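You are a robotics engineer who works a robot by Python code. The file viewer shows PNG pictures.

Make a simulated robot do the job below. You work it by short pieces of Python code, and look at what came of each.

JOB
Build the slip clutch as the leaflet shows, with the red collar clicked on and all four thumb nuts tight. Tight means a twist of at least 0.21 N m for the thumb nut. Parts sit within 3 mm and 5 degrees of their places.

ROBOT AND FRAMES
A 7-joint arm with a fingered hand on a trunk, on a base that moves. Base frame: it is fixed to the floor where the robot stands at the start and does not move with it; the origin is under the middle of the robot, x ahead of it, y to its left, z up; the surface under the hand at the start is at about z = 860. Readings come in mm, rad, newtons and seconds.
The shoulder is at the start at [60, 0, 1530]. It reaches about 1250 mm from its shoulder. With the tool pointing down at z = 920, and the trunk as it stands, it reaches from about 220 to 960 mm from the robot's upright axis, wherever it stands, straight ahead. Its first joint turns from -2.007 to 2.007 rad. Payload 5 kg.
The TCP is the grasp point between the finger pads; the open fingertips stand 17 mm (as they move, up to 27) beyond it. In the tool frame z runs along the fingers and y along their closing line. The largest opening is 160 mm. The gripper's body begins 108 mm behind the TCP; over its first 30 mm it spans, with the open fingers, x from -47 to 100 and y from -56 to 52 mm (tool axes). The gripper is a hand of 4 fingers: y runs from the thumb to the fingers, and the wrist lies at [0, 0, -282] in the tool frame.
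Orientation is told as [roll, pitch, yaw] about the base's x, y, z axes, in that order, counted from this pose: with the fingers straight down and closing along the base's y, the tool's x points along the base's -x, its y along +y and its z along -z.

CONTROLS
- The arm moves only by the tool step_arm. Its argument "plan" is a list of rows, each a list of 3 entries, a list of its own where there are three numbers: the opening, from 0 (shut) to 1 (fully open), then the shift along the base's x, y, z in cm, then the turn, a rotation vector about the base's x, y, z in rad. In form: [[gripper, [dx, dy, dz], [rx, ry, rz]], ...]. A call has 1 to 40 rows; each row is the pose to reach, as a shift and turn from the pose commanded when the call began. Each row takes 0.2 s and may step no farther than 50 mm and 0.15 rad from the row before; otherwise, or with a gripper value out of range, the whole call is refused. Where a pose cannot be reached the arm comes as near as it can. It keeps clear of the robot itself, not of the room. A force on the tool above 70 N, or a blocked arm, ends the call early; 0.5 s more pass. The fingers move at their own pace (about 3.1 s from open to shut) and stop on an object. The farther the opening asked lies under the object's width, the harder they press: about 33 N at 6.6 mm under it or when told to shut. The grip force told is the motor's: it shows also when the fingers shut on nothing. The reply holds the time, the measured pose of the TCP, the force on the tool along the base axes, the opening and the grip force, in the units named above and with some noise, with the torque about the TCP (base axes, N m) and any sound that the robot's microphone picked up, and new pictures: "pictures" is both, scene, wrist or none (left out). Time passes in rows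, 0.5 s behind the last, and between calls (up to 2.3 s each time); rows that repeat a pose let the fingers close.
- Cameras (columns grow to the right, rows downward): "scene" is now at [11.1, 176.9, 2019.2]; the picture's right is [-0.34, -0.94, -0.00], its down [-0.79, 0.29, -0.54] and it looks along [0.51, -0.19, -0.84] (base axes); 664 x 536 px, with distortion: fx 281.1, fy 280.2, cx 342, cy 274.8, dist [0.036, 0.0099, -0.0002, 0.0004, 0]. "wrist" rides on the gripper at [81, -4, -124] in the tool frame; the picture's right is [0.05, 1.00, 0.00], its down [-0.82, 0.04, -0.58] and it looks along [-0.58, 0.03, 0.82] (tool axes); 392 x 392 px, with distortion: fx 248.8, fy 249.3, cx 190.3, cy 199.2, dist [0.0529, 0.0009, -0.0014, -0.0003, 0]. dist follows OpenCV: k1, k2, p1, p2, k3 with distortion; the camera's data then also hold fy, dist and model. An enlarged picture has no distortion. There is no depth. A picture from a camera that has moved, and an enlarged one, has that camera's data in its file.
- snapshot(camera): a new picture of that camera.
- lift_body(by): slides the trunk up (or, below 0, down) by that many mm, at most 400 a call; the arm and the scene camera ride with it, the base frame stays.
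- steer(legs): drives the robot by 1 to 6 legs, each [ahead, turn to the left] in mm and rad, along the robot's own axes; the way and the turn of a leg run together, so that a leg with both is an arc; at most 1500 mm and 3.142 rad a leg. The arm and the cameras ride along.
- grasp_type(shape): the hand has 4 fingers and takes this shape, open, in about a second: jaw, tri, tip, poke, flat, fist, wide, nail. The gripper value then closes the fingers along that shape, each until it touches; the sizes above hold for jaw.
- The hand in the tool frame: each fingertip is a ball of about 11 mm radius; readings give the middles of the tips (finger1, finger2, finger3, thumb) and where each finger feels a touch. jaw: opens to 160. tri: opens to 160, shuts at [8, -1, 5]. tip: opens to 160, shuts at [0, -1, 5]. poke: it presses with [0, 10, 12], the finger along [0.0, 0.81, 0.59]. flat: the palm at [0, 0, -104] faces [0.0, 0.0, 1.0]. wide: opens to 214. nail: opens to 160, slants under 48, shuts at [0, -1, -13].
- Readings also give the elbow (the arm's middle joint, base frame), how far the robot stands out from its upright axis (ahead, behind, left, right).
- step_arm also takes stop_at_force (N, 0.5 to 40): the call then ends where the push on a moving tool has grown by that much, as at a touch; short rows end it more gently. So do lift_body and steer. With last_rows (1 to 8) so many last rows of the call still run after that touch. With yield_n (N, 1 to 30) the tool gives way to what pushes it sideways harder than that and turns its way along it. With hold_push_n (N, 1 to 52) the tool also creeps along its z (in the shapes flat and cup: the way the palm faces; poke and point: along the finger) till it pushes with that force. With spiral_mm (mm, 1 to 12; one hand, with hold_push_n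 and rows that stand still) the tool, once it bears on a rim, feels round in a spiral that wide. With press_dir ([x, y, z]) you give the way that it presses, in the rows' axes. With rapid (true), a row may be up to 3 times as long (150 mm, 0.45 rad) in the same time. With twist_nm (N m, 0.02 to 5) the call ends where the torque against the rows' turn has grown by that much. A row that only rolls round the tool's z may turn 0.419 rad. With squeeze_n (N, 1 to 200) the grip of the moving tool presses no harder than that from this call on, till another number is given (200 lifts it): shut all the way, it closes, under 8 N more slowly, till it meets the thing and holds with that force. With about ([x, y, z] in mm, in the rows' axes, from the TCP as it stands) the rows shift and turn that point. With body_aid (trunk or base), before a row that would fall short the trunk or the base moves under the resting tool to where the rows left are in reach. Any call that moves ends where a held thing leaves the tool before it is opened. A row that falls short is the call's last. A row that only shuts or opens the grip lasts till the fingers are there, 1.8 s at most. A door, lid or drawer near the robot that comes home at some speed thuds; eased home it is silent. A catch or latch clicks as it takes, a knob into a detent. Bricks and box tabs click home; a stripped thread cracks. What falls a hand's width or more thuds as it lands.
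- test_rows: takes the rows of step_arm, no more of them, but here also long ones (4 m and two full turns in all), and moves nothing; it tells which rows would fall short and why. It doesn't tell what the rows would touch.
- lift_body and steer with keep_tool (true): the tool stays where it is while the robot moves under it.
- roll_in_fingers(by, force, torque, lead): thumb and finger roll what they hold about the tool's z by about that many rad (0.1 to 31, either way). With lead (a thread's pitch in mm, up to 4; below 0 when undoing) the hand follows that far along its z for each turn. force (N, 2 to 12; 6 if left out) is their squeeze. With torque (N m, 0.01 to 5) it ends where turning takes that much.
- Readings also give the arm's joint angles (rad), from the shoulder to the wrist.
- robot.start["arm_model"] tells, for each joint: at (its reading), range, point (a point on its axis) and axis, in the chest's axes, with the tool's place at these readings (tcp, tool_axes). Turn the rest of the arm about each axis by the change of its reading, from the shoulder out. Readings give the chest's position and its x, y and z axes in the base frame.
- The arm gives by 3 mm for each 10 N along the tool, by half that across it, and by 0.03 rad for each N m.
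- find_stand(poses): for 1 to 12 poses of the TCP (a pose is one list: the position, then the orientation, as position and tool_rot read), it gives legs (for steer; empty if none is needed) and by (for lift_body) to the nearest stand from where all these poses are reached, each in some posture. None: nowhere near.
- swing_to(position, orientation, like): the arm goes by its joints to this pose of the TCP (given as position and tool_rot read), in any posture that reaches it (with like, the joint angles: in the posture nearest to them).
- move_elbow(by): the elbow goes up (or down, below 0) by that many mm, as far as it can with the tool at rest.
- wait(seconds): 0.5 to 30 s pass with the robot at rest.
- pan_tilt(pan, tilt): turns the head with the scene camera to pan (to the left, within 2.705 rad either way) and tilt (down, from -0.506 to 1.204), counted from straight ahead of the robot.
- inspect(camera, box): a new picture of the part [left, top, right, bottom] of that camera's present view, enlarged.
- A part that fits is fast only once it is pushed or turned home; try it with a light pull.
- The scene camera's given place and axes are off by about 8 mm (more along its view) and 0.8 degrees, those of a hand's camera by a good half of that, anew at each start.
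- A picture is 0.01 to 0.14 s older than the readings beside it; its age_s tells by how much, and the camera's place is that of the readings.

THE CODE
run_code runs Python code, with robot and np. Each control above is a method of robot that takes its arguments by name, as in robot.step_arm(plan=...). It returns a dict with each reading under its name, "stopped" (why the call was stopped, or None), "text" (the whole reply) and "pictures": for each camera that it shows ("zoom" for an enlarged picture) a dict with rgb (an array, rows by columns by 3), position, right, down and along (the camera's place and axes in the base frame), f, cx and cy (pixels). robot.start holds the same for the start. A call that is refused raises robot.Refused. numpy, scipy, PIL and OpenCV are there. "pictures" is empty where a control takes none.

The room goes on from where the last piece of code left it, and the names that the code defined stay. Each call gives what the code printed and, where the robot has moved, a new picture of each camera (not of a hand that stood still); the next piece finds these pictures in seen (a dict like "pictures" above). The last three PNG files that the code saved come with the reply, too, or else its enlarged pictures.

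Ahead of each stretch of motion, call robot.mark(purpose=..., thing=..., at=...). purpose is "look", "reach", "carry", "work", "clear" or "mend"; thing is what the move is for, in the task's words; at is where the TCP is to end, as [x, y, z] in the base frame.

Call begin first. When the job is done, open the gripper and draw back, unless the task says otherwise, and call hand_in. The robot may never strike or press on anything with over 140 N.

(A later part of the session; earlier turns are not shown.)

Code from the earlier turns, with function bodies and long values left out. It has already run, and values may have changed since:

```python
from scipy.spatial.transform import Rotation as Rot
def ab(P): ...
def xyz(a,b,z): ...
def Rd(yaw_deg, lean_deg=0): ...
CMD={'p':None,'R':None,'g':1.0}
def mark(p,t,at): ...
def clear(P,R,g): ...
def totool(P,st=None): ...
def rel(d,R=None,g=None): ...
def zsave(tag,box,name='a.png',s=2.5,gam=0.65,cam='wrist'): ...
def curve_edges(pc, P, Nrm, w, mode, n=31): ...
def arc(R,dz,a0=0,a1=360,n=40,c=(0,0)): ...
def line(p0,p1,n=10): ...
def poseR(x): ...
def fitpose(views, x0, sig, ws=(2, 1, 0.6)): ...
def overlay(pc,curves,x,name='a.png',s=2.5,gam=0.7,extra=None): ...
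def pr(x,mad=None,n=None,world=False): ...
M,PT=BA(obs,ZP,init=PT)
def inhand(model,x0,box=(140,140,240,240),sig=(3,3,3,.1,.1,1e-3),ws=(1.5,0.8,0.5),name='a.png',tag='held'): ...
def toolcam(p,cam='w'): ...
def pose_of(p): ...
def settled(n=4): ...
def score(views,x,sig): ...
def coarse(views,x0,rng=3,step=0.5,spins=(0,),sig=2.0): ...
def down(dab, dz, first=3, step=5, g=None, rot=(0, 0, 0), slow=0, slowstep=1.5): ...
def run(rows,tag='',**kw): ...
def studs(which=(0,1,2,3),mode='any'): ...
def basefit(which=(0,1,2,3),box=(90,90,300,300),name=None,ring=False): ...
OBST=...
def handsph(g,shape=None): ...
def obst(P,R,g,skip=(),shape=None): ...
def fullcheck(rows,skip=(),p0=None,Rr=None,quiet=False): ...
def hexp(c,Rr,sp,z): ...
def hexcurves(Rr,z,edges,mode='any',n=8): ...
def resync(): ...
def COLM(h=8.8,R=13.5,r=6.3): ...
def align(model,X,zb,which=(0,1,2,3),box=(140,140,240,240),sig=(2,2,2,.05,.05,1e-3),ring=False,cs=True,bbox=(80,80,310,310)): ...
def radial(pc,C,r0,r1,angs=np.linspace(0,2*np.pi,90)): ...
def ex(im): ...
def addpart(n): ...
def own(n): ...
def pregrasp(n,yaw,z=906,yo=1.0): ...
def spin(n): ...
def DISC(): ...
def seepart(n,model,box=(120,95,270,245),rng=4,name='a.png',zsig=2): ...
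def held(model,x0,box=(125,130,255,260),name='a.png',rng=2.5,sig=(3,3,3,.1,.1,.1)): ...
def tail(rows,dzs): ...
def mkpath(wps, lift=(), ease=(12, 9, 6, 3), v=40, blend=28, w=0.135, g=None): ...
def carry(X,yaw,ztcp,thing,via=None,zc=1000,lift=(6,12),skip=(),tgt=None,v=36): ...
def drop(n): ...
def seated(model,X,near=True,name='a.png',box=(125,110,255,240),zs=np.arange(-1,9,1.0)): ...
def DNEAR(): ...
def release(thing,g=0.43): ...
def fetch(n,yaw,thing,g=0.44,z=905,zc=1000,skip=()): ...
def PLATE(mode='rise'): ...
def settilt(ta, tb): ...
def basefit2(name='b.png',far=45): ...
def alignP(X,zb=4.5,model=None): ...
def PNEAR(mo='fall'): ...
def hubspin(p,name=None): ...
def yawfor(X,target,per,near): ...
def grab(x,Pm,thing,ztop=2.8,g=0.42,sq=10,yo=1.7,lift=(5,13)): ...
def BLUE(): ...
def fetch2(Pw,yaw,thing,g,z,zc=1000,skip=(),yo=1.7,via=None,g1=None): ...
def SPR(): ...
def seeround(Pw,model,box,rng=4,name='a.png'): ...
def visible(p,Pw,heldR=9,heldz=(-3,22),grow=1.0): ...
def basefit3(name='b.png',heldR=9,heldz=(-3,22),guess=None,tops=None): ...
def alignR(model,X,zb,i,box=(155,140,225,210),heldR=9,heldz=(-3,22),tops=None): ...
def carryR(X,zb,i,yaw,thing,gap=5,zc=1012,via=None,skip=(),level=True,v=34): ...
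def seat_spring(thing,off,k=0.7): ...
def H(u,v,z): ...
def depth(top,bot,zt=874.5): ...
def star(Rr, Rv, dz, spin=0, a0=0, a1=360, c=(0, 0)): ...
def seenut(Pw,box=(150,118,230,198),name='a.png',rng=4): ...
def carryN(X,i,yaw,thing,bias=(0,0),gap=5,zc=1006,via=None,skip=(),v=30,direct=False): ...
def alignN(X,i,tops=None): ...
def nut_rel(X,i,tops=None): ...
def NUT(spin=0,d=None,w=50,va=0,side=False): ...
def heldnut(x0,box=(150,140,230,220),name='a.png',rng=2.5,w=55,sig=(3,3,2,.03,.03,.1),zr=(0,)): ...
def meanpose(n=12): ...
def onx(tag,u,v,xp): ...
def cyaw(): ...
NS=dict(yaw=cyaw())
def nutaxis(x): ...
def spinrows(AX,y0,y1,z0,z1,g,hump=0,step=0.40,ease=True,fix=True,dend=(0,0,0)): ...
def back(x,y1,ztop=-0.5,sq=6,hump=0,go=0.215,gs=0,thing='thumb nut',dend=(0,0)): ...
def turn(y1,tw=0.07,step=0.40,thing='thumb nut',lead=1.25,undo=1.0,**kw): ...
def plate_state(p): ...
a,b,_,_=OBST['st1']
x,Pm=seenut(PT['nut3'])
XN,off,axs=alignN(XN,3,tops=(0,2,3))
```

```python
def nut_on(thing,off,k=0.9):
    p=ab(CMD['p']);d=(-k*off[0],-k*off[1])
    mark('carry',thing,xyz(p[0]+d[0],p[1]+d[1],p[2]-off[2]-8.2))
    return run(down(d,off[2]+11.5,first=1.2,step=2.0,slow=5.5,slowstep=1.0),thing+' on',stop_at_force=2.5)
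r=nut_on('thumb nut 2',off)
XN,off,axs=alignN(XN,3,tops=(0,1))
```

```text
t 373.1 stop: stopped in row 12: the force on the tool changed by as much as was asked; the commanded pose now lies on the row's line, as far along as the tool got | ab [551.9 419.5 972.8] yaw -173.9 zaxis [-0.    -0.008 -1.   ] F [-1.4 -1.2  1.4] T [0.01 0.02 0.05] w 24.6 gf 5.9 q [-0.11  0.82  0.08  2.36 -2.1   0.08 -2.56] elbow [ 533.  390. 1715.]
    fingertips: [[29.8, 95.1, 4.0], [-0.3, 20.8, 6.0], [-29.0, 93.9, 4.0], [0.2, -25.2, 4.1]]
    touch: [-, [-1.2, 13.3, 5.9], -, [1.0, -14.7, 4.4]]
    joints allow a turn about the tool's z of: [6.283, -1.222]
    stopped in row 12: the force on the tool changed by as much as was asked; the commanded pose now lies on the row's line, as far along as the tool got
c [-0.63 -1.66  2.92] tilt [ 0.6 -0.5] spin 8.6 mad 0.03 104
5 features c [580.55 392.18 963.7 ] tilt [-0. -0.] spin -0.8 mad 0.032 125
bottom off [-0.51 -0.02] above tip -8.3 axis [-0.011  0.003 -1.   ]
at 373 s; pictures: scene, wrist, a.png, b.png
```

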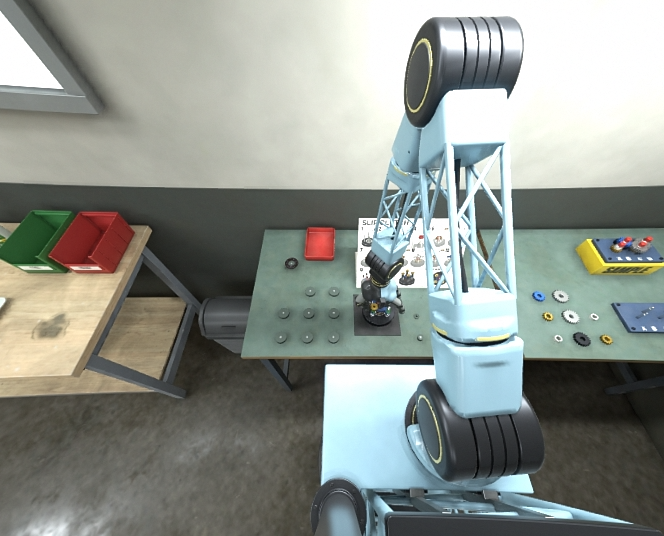

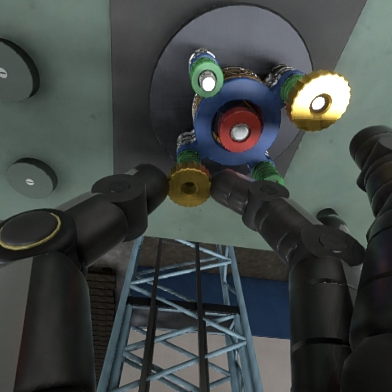

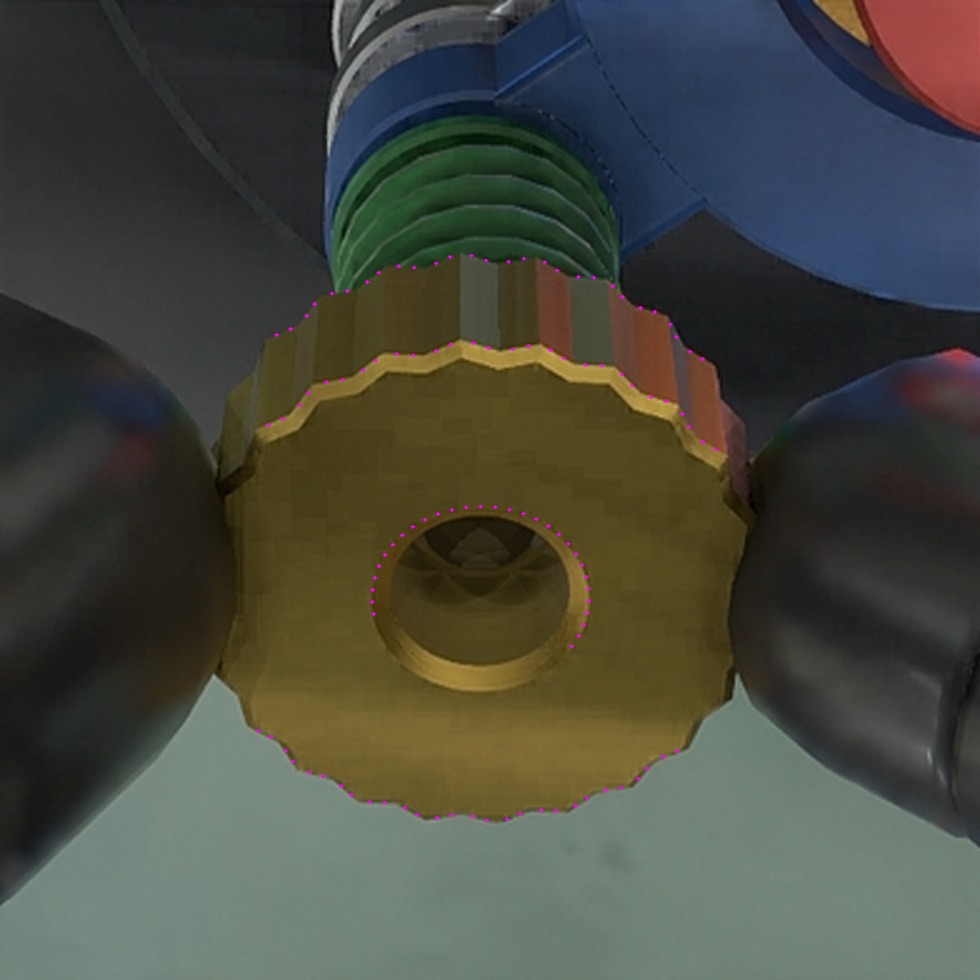

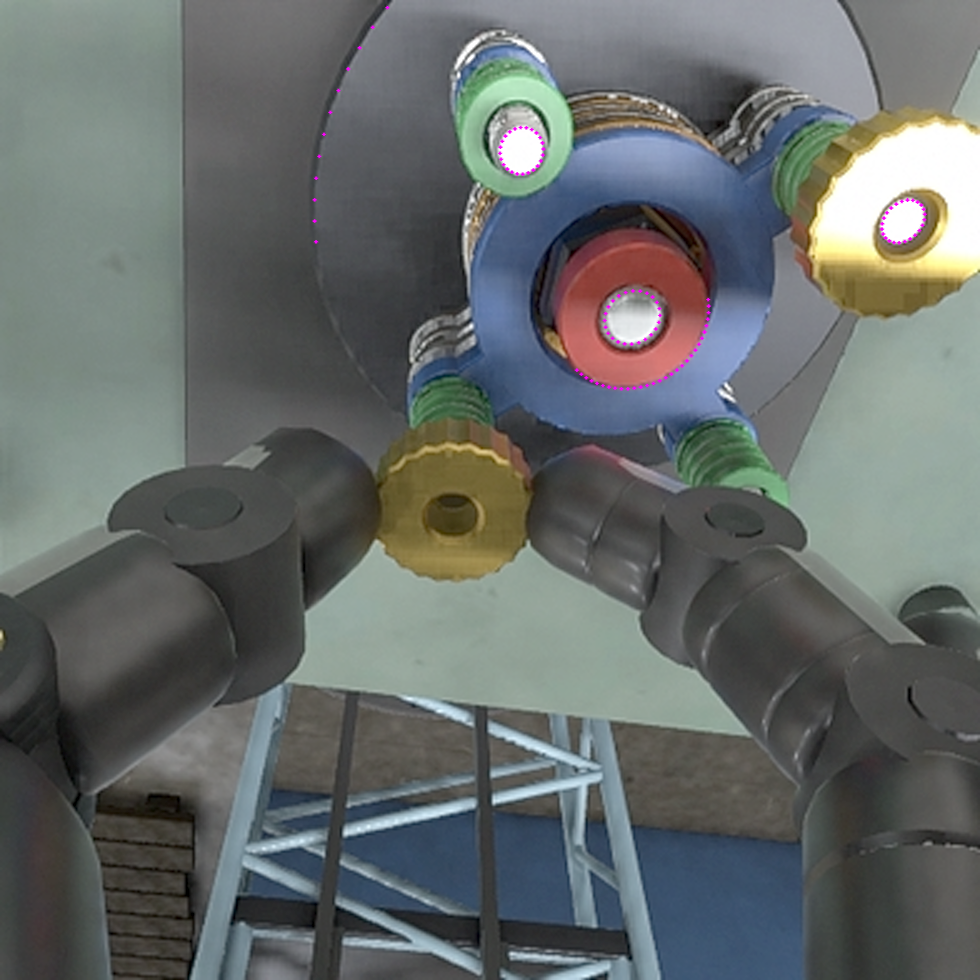

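```python
CB=np.array([-0.33,-1.1,0]);PC=np.array([0.45,-1.1,0])
def spinrows(AX,y0,y1,z0,z1,g,hump=0,step=0.40,ease=True,fix=True,dend=(0,0,0)):
    A=abs(np.radians(y1-y0))
    if ease and A>3*step: 
        n=int(np.ceil((A-1.75*step)/step));st=[0.45*step,0.8*step]+[step]*n+[0.5*step]
    else: st=[1]*max(1,int(np.ceil(A/step)))
    u=np.cumsum(st)/np.sum(st);rows=[];p0=CMD['p'];R0_=CMD['R']
    e0=p0-(AX-Rd(y0)@PC);e0[2]=0;tl=Rot.from_matrix(R0_@Rd(y0).T).as_rotvec()
    for t in u:
        k=max(0,1-t*2) if fix else 1
        R=Rot.from_rotvec(tl*k).as_matrix()@Rd(y0+(y1-y0)*t);P=AX-Rd(y0+(y1-y0)*t)@PC+e0*k+np.array(dend)*t;P[2]=z0+(z1-z0)*t+hump*min(1,np.sin(np.pi*t)*HK)
        rows.append([g,[float(v) for v in (P-p0)/10],[float(v) for v in Rot.from_matrix(R@R0_.T).as_rotvec()]])
    return rows
HK=1.8
def sweepcheck(rows,g,skip):
    # clearance of the hand to the other parts over the rows (spare fingers in and out)
    m=min((obst(CMD['p']+np.array(x[1])*10,Rot.from_rotvec(x[2]).as_matrix()@CMD['R'],g,skip)+(i,)) for i,x in enumerate(rows))
    c=np.min([clear(CMD['p']+np.array(x[1])*10,Rot.from_rotvec(x[2]).as_matrix()@CMD['R'],g) for x in rows],0);return m,c
def back(x,y1,ztop=-0.3,sq=7,hump=0,go=0.215,gs=0,thing='thumb nut',skip=(),lim=1.5):
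    AX=nutaxis(x);y0=NS['yaw'];z1=AX[2]+ztop
    sp=spinrows(AX,y0,y1,CMD['p'][2],z1,go,hump);m,c=sweepcheck(sp,go,skip);print('back clear',m,c.round(0))
    if m[0]<lim or c[0]<3: raise Exception('sweep not clear')
    rows=([[go,[0,0,0],[0,0,0]]] if CMD['g']<0.17 else [])+sp;rows+=[[gs,rows[-1][1],rows[-1][2]]]
    mark('work',thing,CMD['p']+np.array(rows[-1][1])*10);r=run(rows,thing+' back',squeeze_n=sq);NS['yaw']=y1;return r
def turn(x,y1,tw=0.12,step=0.40,thing='thumb nut',lead=1.25,skip=(),lim=1.5,**kw):
    y0=NS['yaw'];z0=CMD['p'][2];AX=nutaxis(x)
    rows=spinrows(AX,y0,y1,z0,z0-lead*(y0-y1)/360,CMD['g'],step=step,fix=True);m,c=sweepcheck(rows,0.15,skip);print('turn clear',m,c.round(0))
    if m[0]<lim or c[0]<3: raise Exception('sweep not clear')
    mark('work',thing,CMD['p']+np.array(rows[-1][1])*10);r=run(rows,thing+' turn',twist_nm=tw,**kw)
    y=cyaw();NS['yaw']=y+360*round(((y1 if not r['stopped'] else (y0+y1)/2)-y)/360);return r
def depth(i,tops,x0=None):
    global XN
    XN,off,ax=alignN(np.r_[0.2,-2.2,-0.3,0,0,0] if x0 is None else x0,i,tops=tops);return off[2]
NS['yaw']=cyaw()%360;print(NS['yaw'])
SK3=('st3','spr3')
r=turn(XN,-98,thing='thumb nut 2',skip=SK3)
d=depth(3,(0,1,2),XN)
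```

```text
186.0971502344298
turn clear (14.787502299328292, 'st0', 4) [ 61. 341.  95.]
t 376.6 stop: None | ab [554.6 418.2 971.9] yaw -98.5 zaxis [-0.004 -0.    -1.   ] F [-1.5  1.4  1.6] T [-0.01  0.01  0.  ] w 24.1 gf 6.3 q [ 0.56  1.09  0.79  2.36 -1.74  0.7   1.81] elbow [ 542.  126. 1612.]
    fingertips: [[29.8, 95.1, 4.0], [0.4, 19.9, 5.7], [-29.0, 93.9, 4.0], [-0.2, -25.7, 3.6]]
    touch: [-, [-1.9, 11.9, 6.8], -, [1.2, -16.2, 4.8]]
    joints allow a turn about the tool's z of: [1.222, -6.109]
c [ 0.44 -3.05  2.78] tilt [-0.5 -0.6] spin 7.6 mad 0.035 113
3 features c [579.36 390.93 961.78] tilt [ 0. -0.] spin -0.7 mad 0.033 73
bottom off [-0.02 -0.45] above tip -8.9 axis [ 0.003 -0.013 -1.   ]
at 377 s; pictures: scene, wrist, a.png, b.png
```

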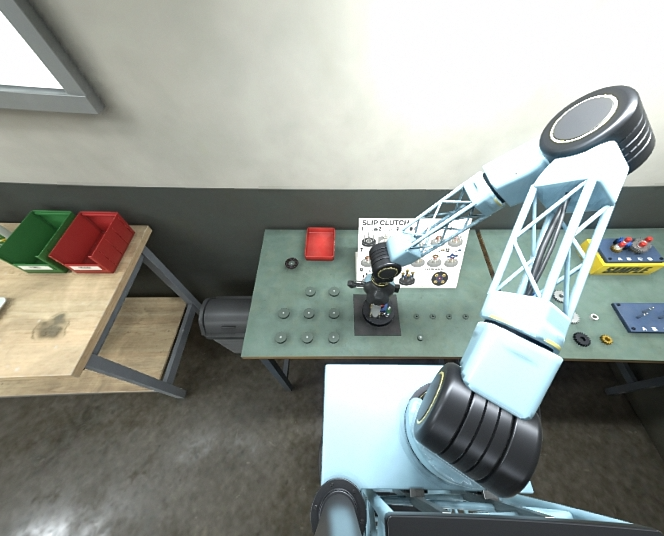

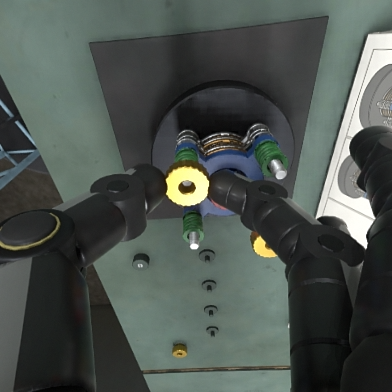

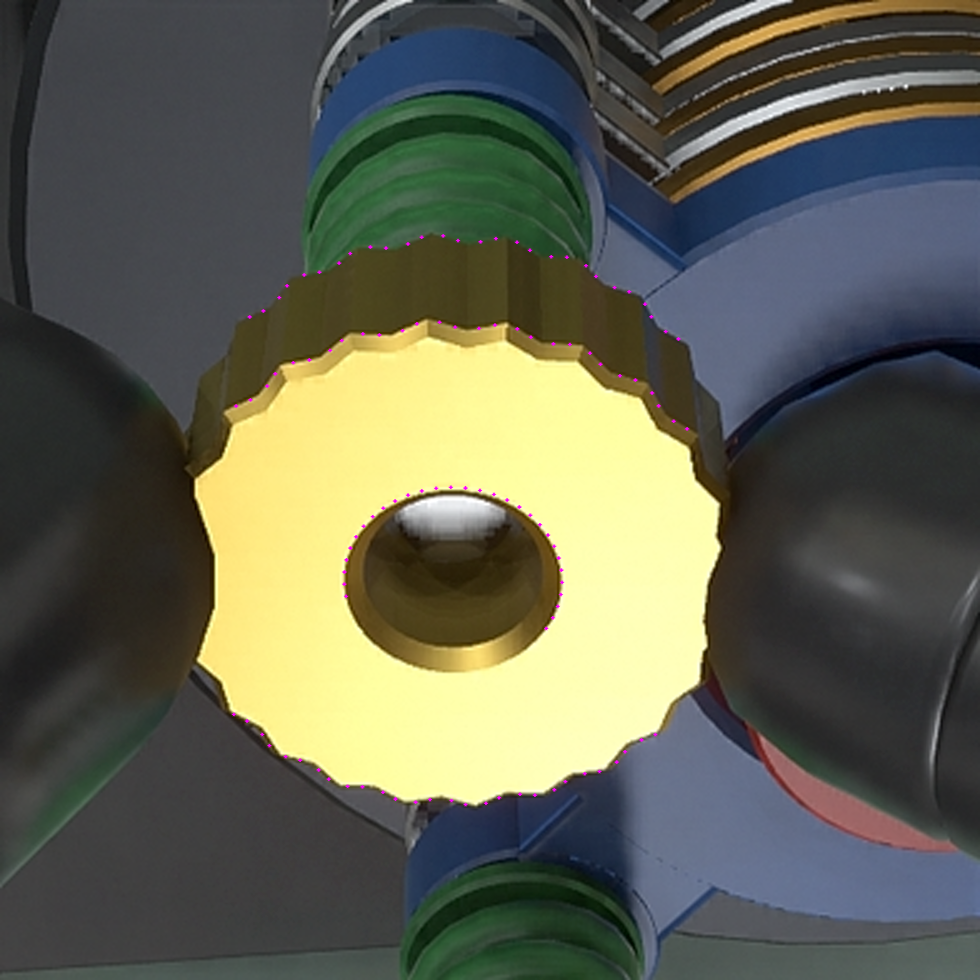

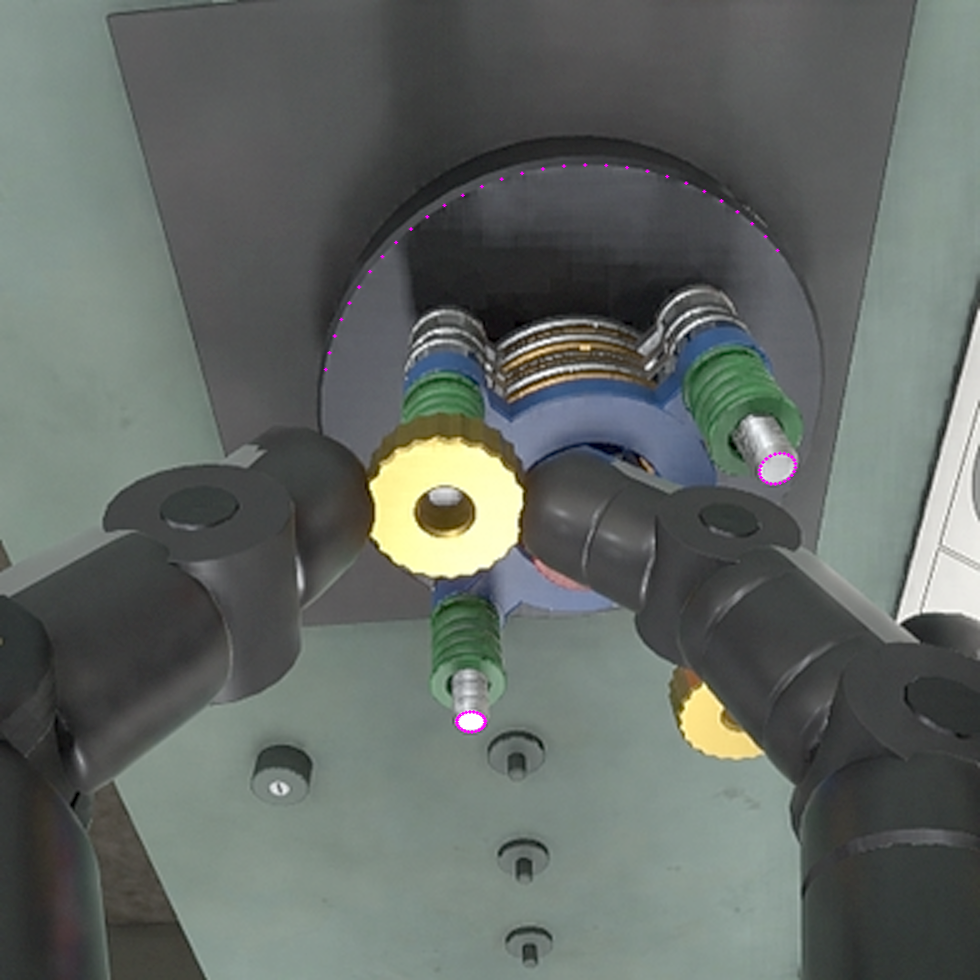

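```python
for k in range(3):
    r=back(XN,184,thing='thumb nut 2',skip=SK3)
    XN=heldnut(np.r_[0.2,-2.2,-0.3,0,0,0],rng=2)
    if r['stopped'] or r['gripper_force']<4: break
    r=turn(XN,-98,thing='thumb nut 2',skip=SK3)
    d0=d;d=depth(3,(0,1,2),XN)
    if r['stopped'] or abs(d-d0+1)>0.5: break
```

```text
back clear (10.630469013585692, 'st0', 8) [ 60. 341.  92.]
t 382.3 stop: None | ab [552.9 419.2 969.3] yaw -176.0 zaxis [-0.002  0.005 -1.   ] F [ 0.   1.7 -0.4] T [ 0.02 -0.03  0.  ] w 23.9 gf 7.2 q [-0.09  0.83  0.1   2.36 -2.2   0.08 -2.44] elbow [ 538.  383. 1710.]
    fingertips: [[30.5, 120.6, -11.9], [-0.3, 21.6, 5.9], [-30.0, 120.5, -12.0], [0.6, -25.2, 3.6]]
    touch: [-, [1.5, 13.4, 5.4], -, [-1.1, -15.1, 3.9]]
    joints allow a turn about the tool's z of: [6.109, -1.222]
c [ 0.04 -2.08 -0.78] tilt [ 0.  -0.4] spin 5.4 mad 0.032 107
turn clear (10.891306102944373, 'hubin', 6) [ 59. 342.  91.]
t 385.9 stop: None | ab [553.7 419.7 967.3] yaw -98.3 zaxis [-0.001 -0.004 -1.   ] F [-2.2  1.4  1.1] T [ 0.03 -0.02 -0.01] w 22.6 gf 7.1 q [ 0.58  1.12  0.82  2.36 -1.77  0.74  1.81] elbow [ 541.  115. 1598.]
    fingertips: [[29.5, 95.6, 4.1], [0.4, 22.0, 6.3], [-29.9, 95.6, 3.5], [-0.4, -24.4, 5.6]]
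    touch: [-, [0.3, 13.1, 5.7], -, [0.1, -13.3, 3.5]]
    joints allow a turn about the tool's z of: [1.222, -6.109]
c [ 0.56 -1.37 -0.38] tilt [-0.2 -0.7] spin 0.2 mad 0.034 113
4 features c [580.62 391.7  963.98] tilt [-0.  0.] spin -0.7 mad 0.034 81
bottom off [-0.03 -0.46] above tip -9.9 axis [ 0.001 -0.017 -1.   ]
back clear (8.873048174170442, 'st0', 8) [ 59. 341.  91.]
t 391.7 stop: None | ab [554.1 418.  967.6] yaw -176.1 zaxis [-0.001  0.003 -1.   ] F [ 0.8 -0.1  0. ] T [-0.01 -0.01 -0.02] w 24.5 gf 6.7 q [-0.07  0.84  0.12  2.36 -2.14  0.1  -2.51] elbow [ 539.  378. 1709.]
    fingertips: [[29.8, 113.9, -7.4], [-0.3, 21.1, 5.7], [-29.9, 113.9, -6.7], [0.1, -26.0, 4.4]]
    touch: [-, [0.1, 13.1, 6.6], -, [-1.0, -16.3, 4.0]]
    joints allow a turn about the tool's z of: [6.283, -1.222]
c [-0.8  -2.46 -0.69] tilt [-0.  -0.5] spin 12.3 mad 0.03 106
turn clear (10.032299915138712, 'hubin', 6) [ 59. 342.  90.]
t 395.4 stop: None | ab [554.  418.1 967.4] yaw -98.1 zaxis [-0.003 -0.001 -1.   ] F [-0.7 -1.6 -0.6] T [0.   0.   0.02] w 23.5 gf 7.1 q [ 0.6   1.14  0.83  2.35 -1.76  0.75  1.8 ] elbow [ 536.  108. 1591.]
    fingertips: [[29.9, 94.7, 4.5], [0.0, 19.5, 5.9], [-29.5, 94.4, 4.1], [0.1, -26.0, 4.4]]
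    touch: [-, [-0.4, 12.1, 5.4], -, [0.2, -14.6, 3.8]]
    joints allow a turn about the tool's z of: [1.222, -6.109]
c [ 0.39 -2.67 -0.3 ] tilt [-0.5 -0.6] spin 1.7 mad 0.03 76
4 features c [579.74 392.06 962.92] tilt [ 0. -0.] spin -0.8 mad 0.043 81
bottom off [-0.15 -0.47] above tip -10.7 axis [ 0.002 -0.011 -1.   ]
back clear (9.426484518723147, 'hubin', 6) [ 59. 342.  90.]
t 402.9 stop: None | ab [551.1 419.4 967. ] yaw -176.1 zaxis [-0.002  0.003 -1.   ] F [-1.1  0.6  0.5] T [-0.04 -0.01  0.  ] w 24.7 gf 7.1 q [-0.07  0.84  0.12  2.36 -2.14  0.1  -2.51] elbow [ 541.  374. 1708.]
    fingertips: [[29.7, 113.1, -4.8], [0.7, 22.2, 5.7], [-30.5, 112.1, -4.8], [-0.4, -25.5, 3.8]]
    touch: [-, [1.9, 14.3, 5.5], -, [0.3, -15.1, 4.3]]
    joints allow a turn about the tool's z of: [6.283, -1.222]
c [ 0.86 -1.54 -0.18] tilt [-0.  -0.5] spin 12.1 mad 0.034 110
turn clear (9.024823786295364, 'hubin', 6) [ 58. 341.  89.]
t 406.6 stop: None | ab [553.9 419.1 965.4] yaw -98.6 zaxis [-0.007  0.    -1.   ] F [-3.7 -1.1  0.1] T [-0.01  0.01  0.02] w 22.7 gf 6.7 q [ 0.61  1.15  0.84  2.35 -1.76  0.76  1.8 ] elbow [ 539.  102. 1587.]
    fingertips: [[30.2, 95.0, 3.6], [-0.3, 20.1, 6.0], [-29.9, 94.4, 3.8], [-0.2, -25.4, 3.5]]
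    touch: [-, [0.5, 11.8, 6.2], -, [-0.5, -14.7, 3.2]]
    joints allow a turn about the tool's z of: [1.222, -6.109]
c [ 0.67 -2.75 -0.23] tilt [-0.7 -0.8] spin 2.6 mad 0.036 120
3 features c [579.41 390.18 963.61] tilt [ 0. -0.] spin -0.8 mad 0.033 72
bottom off [-0.01 -0.35] above tip -11.7 axis [ 0.005 -0.014 -1.   ]
at 407 s; pictures: scene, wrist, a.png, b.png
```

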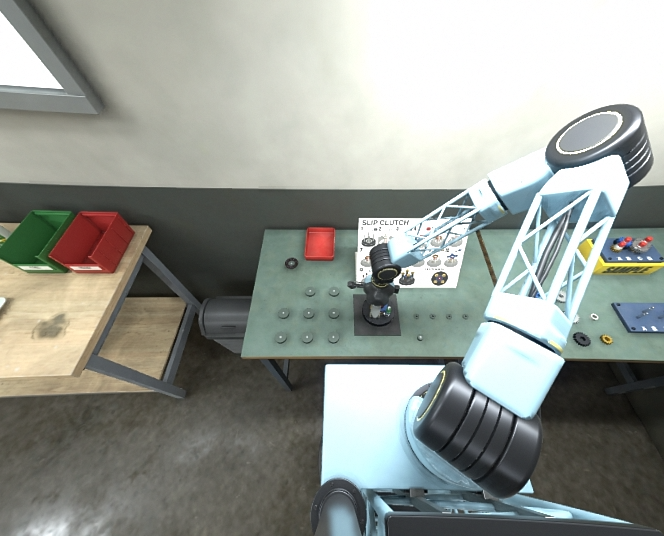

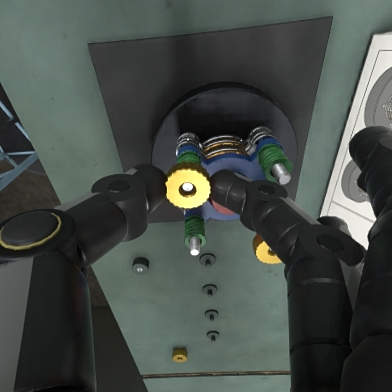

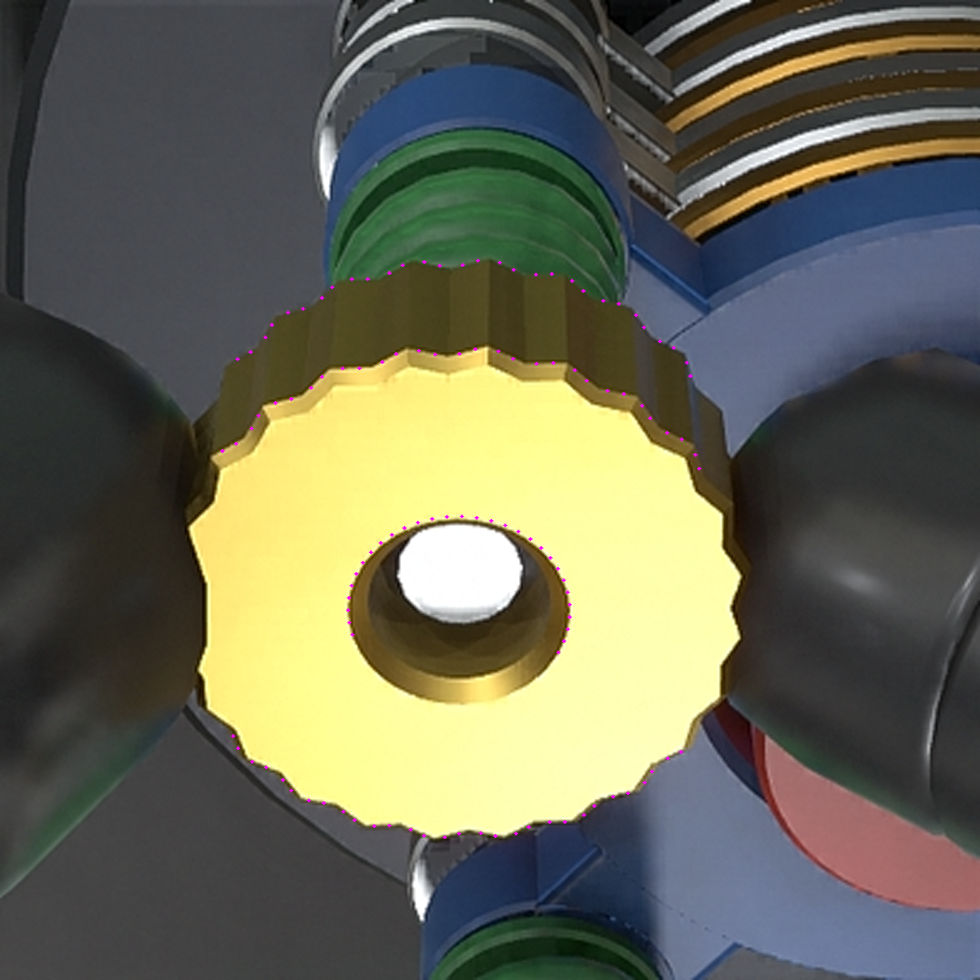

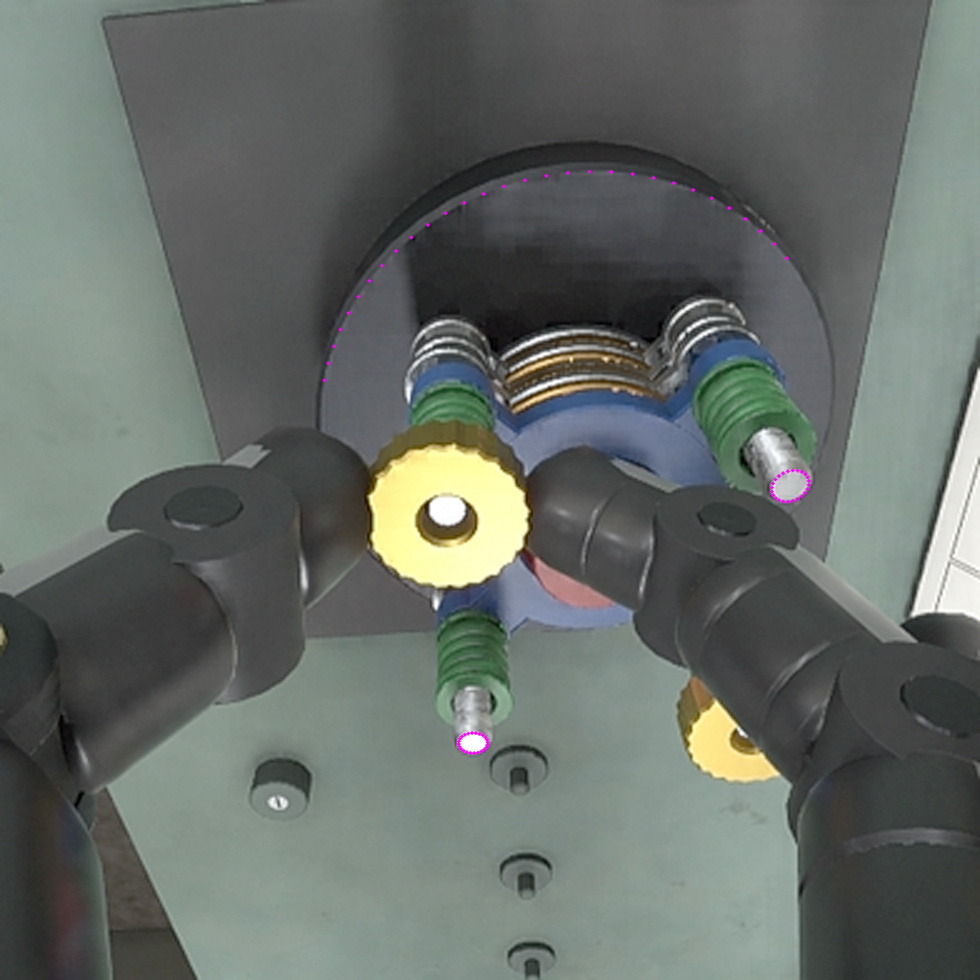

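```python
r=back(XN,184,thing='thumb nut 2',skip=SK3)
XN=heldnut(np.r_[0.2,-2.2,-0.3,0,0,0],rng=2)
r=turn(XN,-98,tw=0.12,step=0.33,thing='thumb nut 2',skip=SK3)
d=depth(3,(0,1,2),XN);print(NS['yaw'])
zsave('sc',(352,280,407,335),'c.png',gam=.7,cam='scene',s=1.6)
```

```text
back clear (8.413545196393148, 'hubin', 6) [ 58. 341.  89.]
t 412.4 stop: None | ab [551.  419.7 964.6] yaw -176.4 zaxis [-0.003  0.006 -1.   ] F [-0.3  0.9 -0.4] T [ 0.04 -0.02  0.02] w 23.8 gf 6.9 q [-0.07  0.84  0.12  2.36 -2.14  0.1  -2.5 ] elbow [ 543.  374. 1708.]
    fingertips: [[29.7, 113.3, -6.0], [0.6, 21.8, 5.3], [-30.0, 112.4, -4.7], [0.3, -25.5, 3.6]]
    touch: [-, [1.3, 14.1, 6.1], -, [0.9, -14.6, 4.5]]
    joints allow a turn about the tool's z of: [6.283, -1.222]
c [ 1.06 -1.37 -0.73] tilt [-0.1 -0.4] spin 0.2 mad 0.03 103
turn clear (7.916342004043173, 'hubin', 8) [ 57. 341.  88.]
t 416.2 stop: None | ab [553.  418.2 964.7] yaw -98.3 zaxis [-0.008 -0.002 -1.   ] F [-3.1 -2.1  0. ] T [-0.01  0.02  0.09] w 23.0 gf 7.0 q [ 0.61  1.16  0.84  2.35 -1.77  0.77  1.79] elbow [ 540.  100. 1584.]
    fingertips: [[30.1, 94.3, 3.6], [-0.4, 20.9, 6.0], [-30.2, 96.5, 4.5], [-0.1, -25.2, 5.2]]
    touch: [-, [-1.4, 13.1, 5.6], -, [1.4, -15.5, 5.3]]
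    joints allow a turn about the tool's z of: [1.222, -6.109]
c [ 1.24 -2.   -0.16] tilt [-0.7 -0.7] spin 10.2 mad 0.029 119
4 features c [580.54 391.36 962.69] tilt [ 0. -0.] spin -0.7 mad 0.03 83
bottom off [-0.04 -0.44] above tip -12.6 axis [ 0.004 -0.015 -1.   ]
-98.00000000000001
at 416 s; pictures: scene, wrist, a.png, b.png, c.png
```

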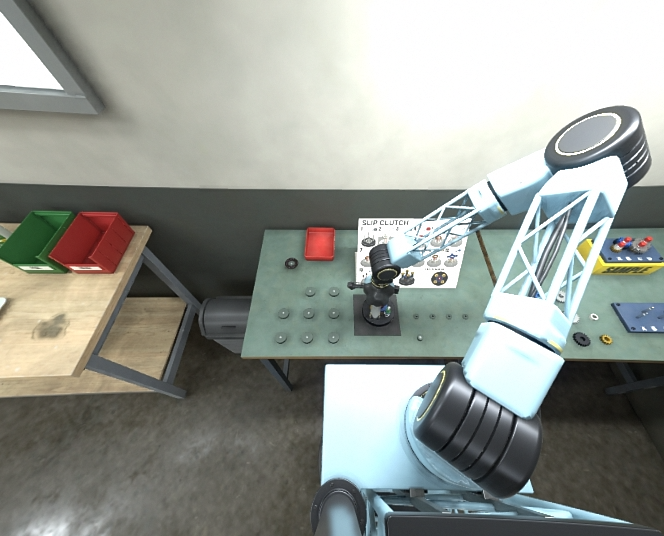

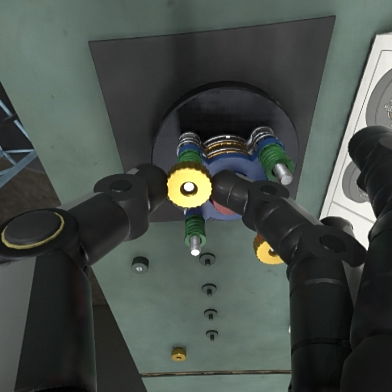

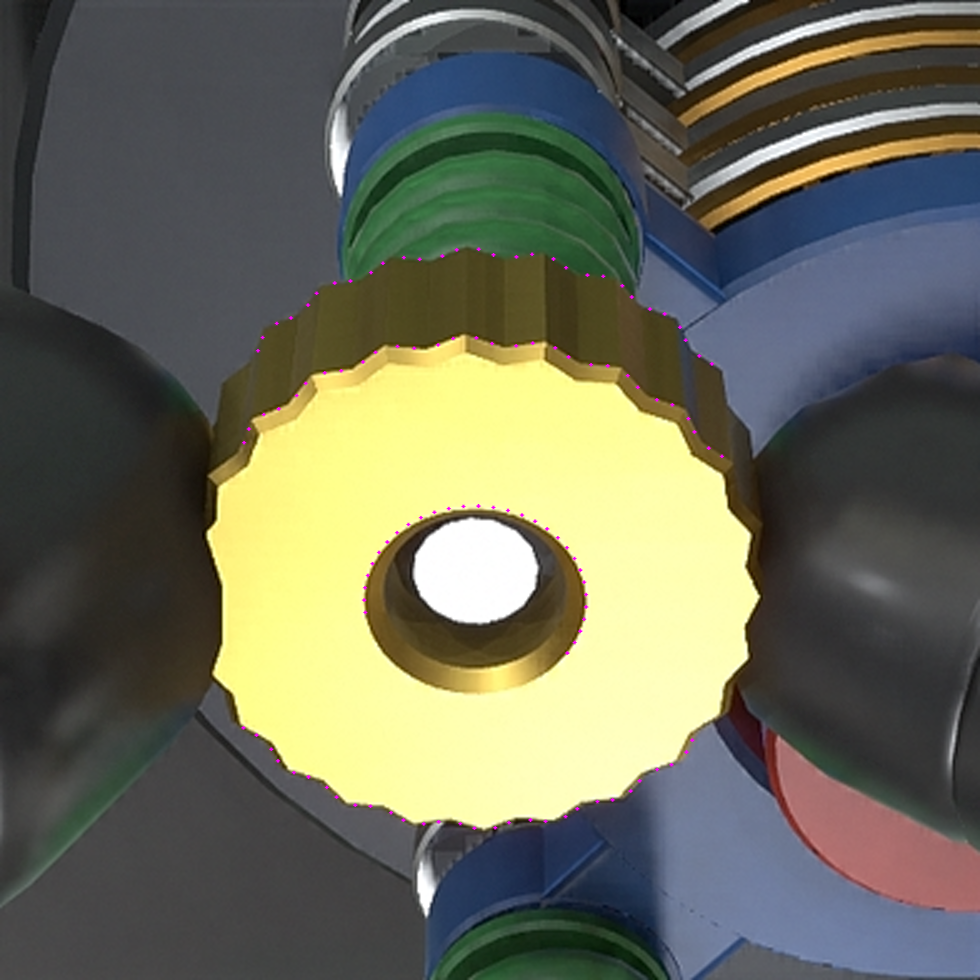

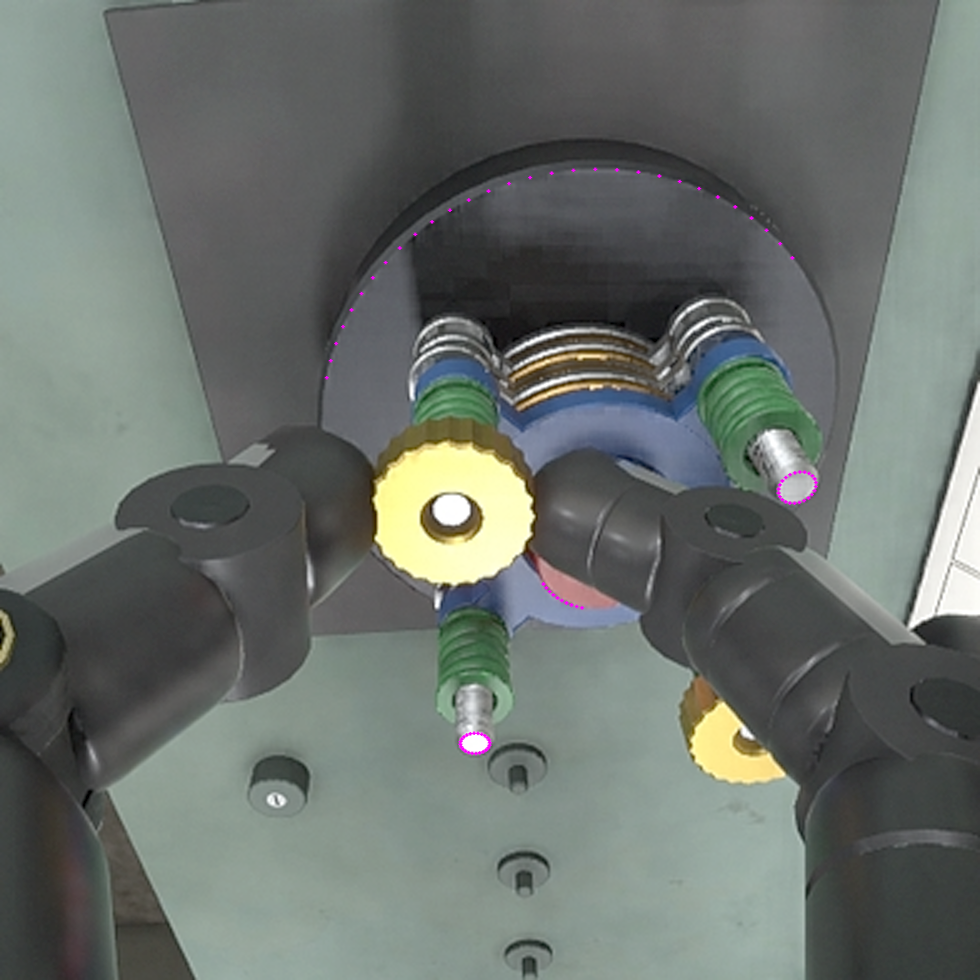

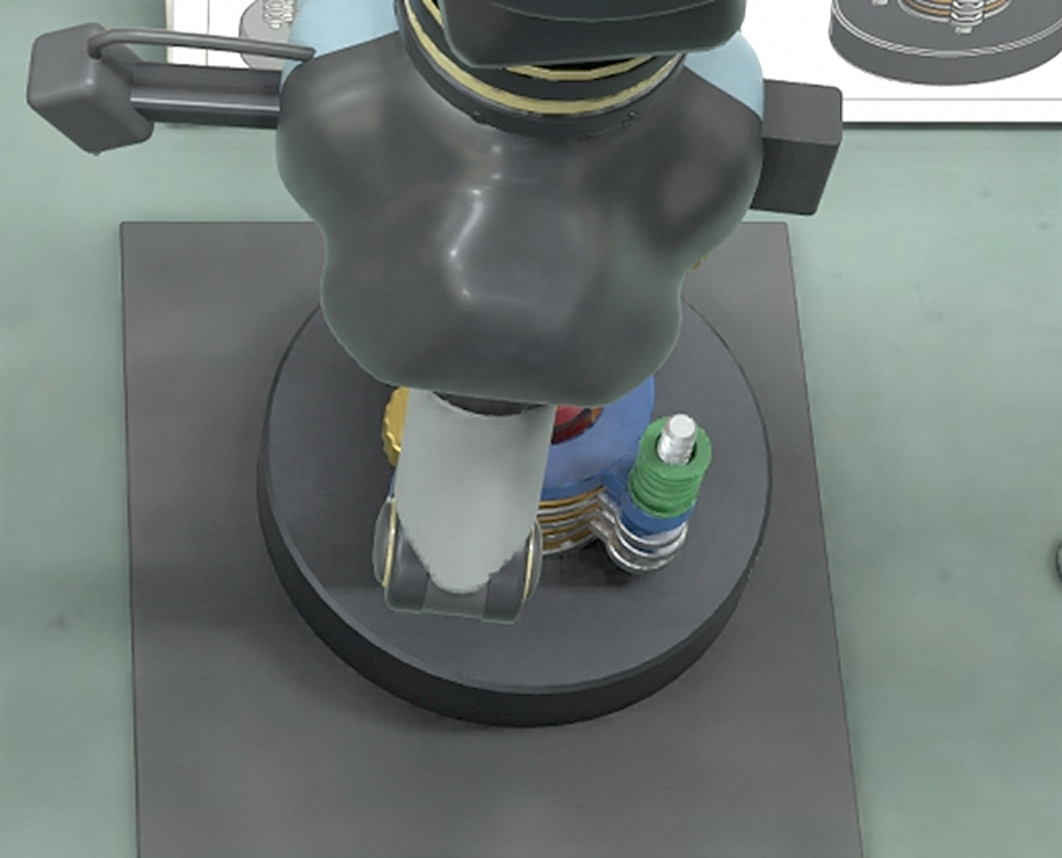

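```python
r=back(XN,90,sq=13,thing='thumb nut 2',skip=SK3)
XN=heldnut(np.r_[0.2,-2.2,-0.3,0,0,0],rng=2)
r=turn(XN,-90,tw=0.2,step=0.16,thing='thumb nut 2',skip=SK3)
d=depth(3,(0,1,2),XN);print(NS['yaw'])
zsave('sc',(352,280,407,335),'c.png',gam=.7,cam='scene',s=1.6)
```

```text
back clear (7.282371629896357, 'hubin', 7) [ 57. 340.  88.]
t 420.9 stop: None | ab [553.  422.  964.2] yaw 89.7 zaxis [ 0.003 -0.001 -1.   ] F [ 0.6 -0.1  0.3] T [ 0.02  0.04 -0.04] w 23.7 gf 12.7 q [ 0.26  0.93  0.48  2.36 -1.8   0.39 -1.3 ] elbow [ 554.  251. 1675.]
    fingertips: [[30.3, 119.3, -10.3], [-0.4, 20.9, 6.0], [-29.6, 115.6, -7.6], [-0.3, -24.4, 3.6]]
    touch: [-, [0.4, 13.7, 6.1], -, [-0.5, -13.9, 3.8]]
    joints allow a turn about the tool's z of: [4.538, -2.793]
c [ 1.68 -1.16 -1.39] tilt [-0.3 -0.5] spin 2.8 mad 0.033 118
turn clear (7.149593949624226, 'hubin', 5) [ 57. 341.  88.]
t 426.9 stop: None | ab [553.3 419.  963.6] yaw -90.0 zaxis [-0.004 -0.001 -1.   ] F [-2.8 -1.2  0.4] T [ 0.01 -0.04  0.12] w 21.5 gf 12.7 q [ 0.6   1.14  0.83  2.35 -1.77  0.76  1.66] elbow [ 540.  111. 1589.]
    fingertips: [[30.3, 103.6, 2.1], [-0.4, 20.9, 6.0], [-29.8, 94.5, 5.0], [-0.3, -24.4, 3.6]]
    touch: [-, [0.1, 13.1, 6.2], -, [-0.5, -14.8, 3.7]]
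    joints allow a turn about the tool's z of: [1.396, -5.934]
c [ 1.41 -1.97 -0.75] tilt [-0.2 -0.7] spin 13.1 mad 0.031 120
5 features c [580.43 390.72 963.47] tilt [-0. -0.] spin -0.8 mad 0.034 89
bottom off [-0.03 -0.26] above tip -12.7 axis [ 0.001 -0.012 -1.   ]
-89.99999999999996
at 427 s; pictures: scene, wrist, a.png, b.png, c.png
```

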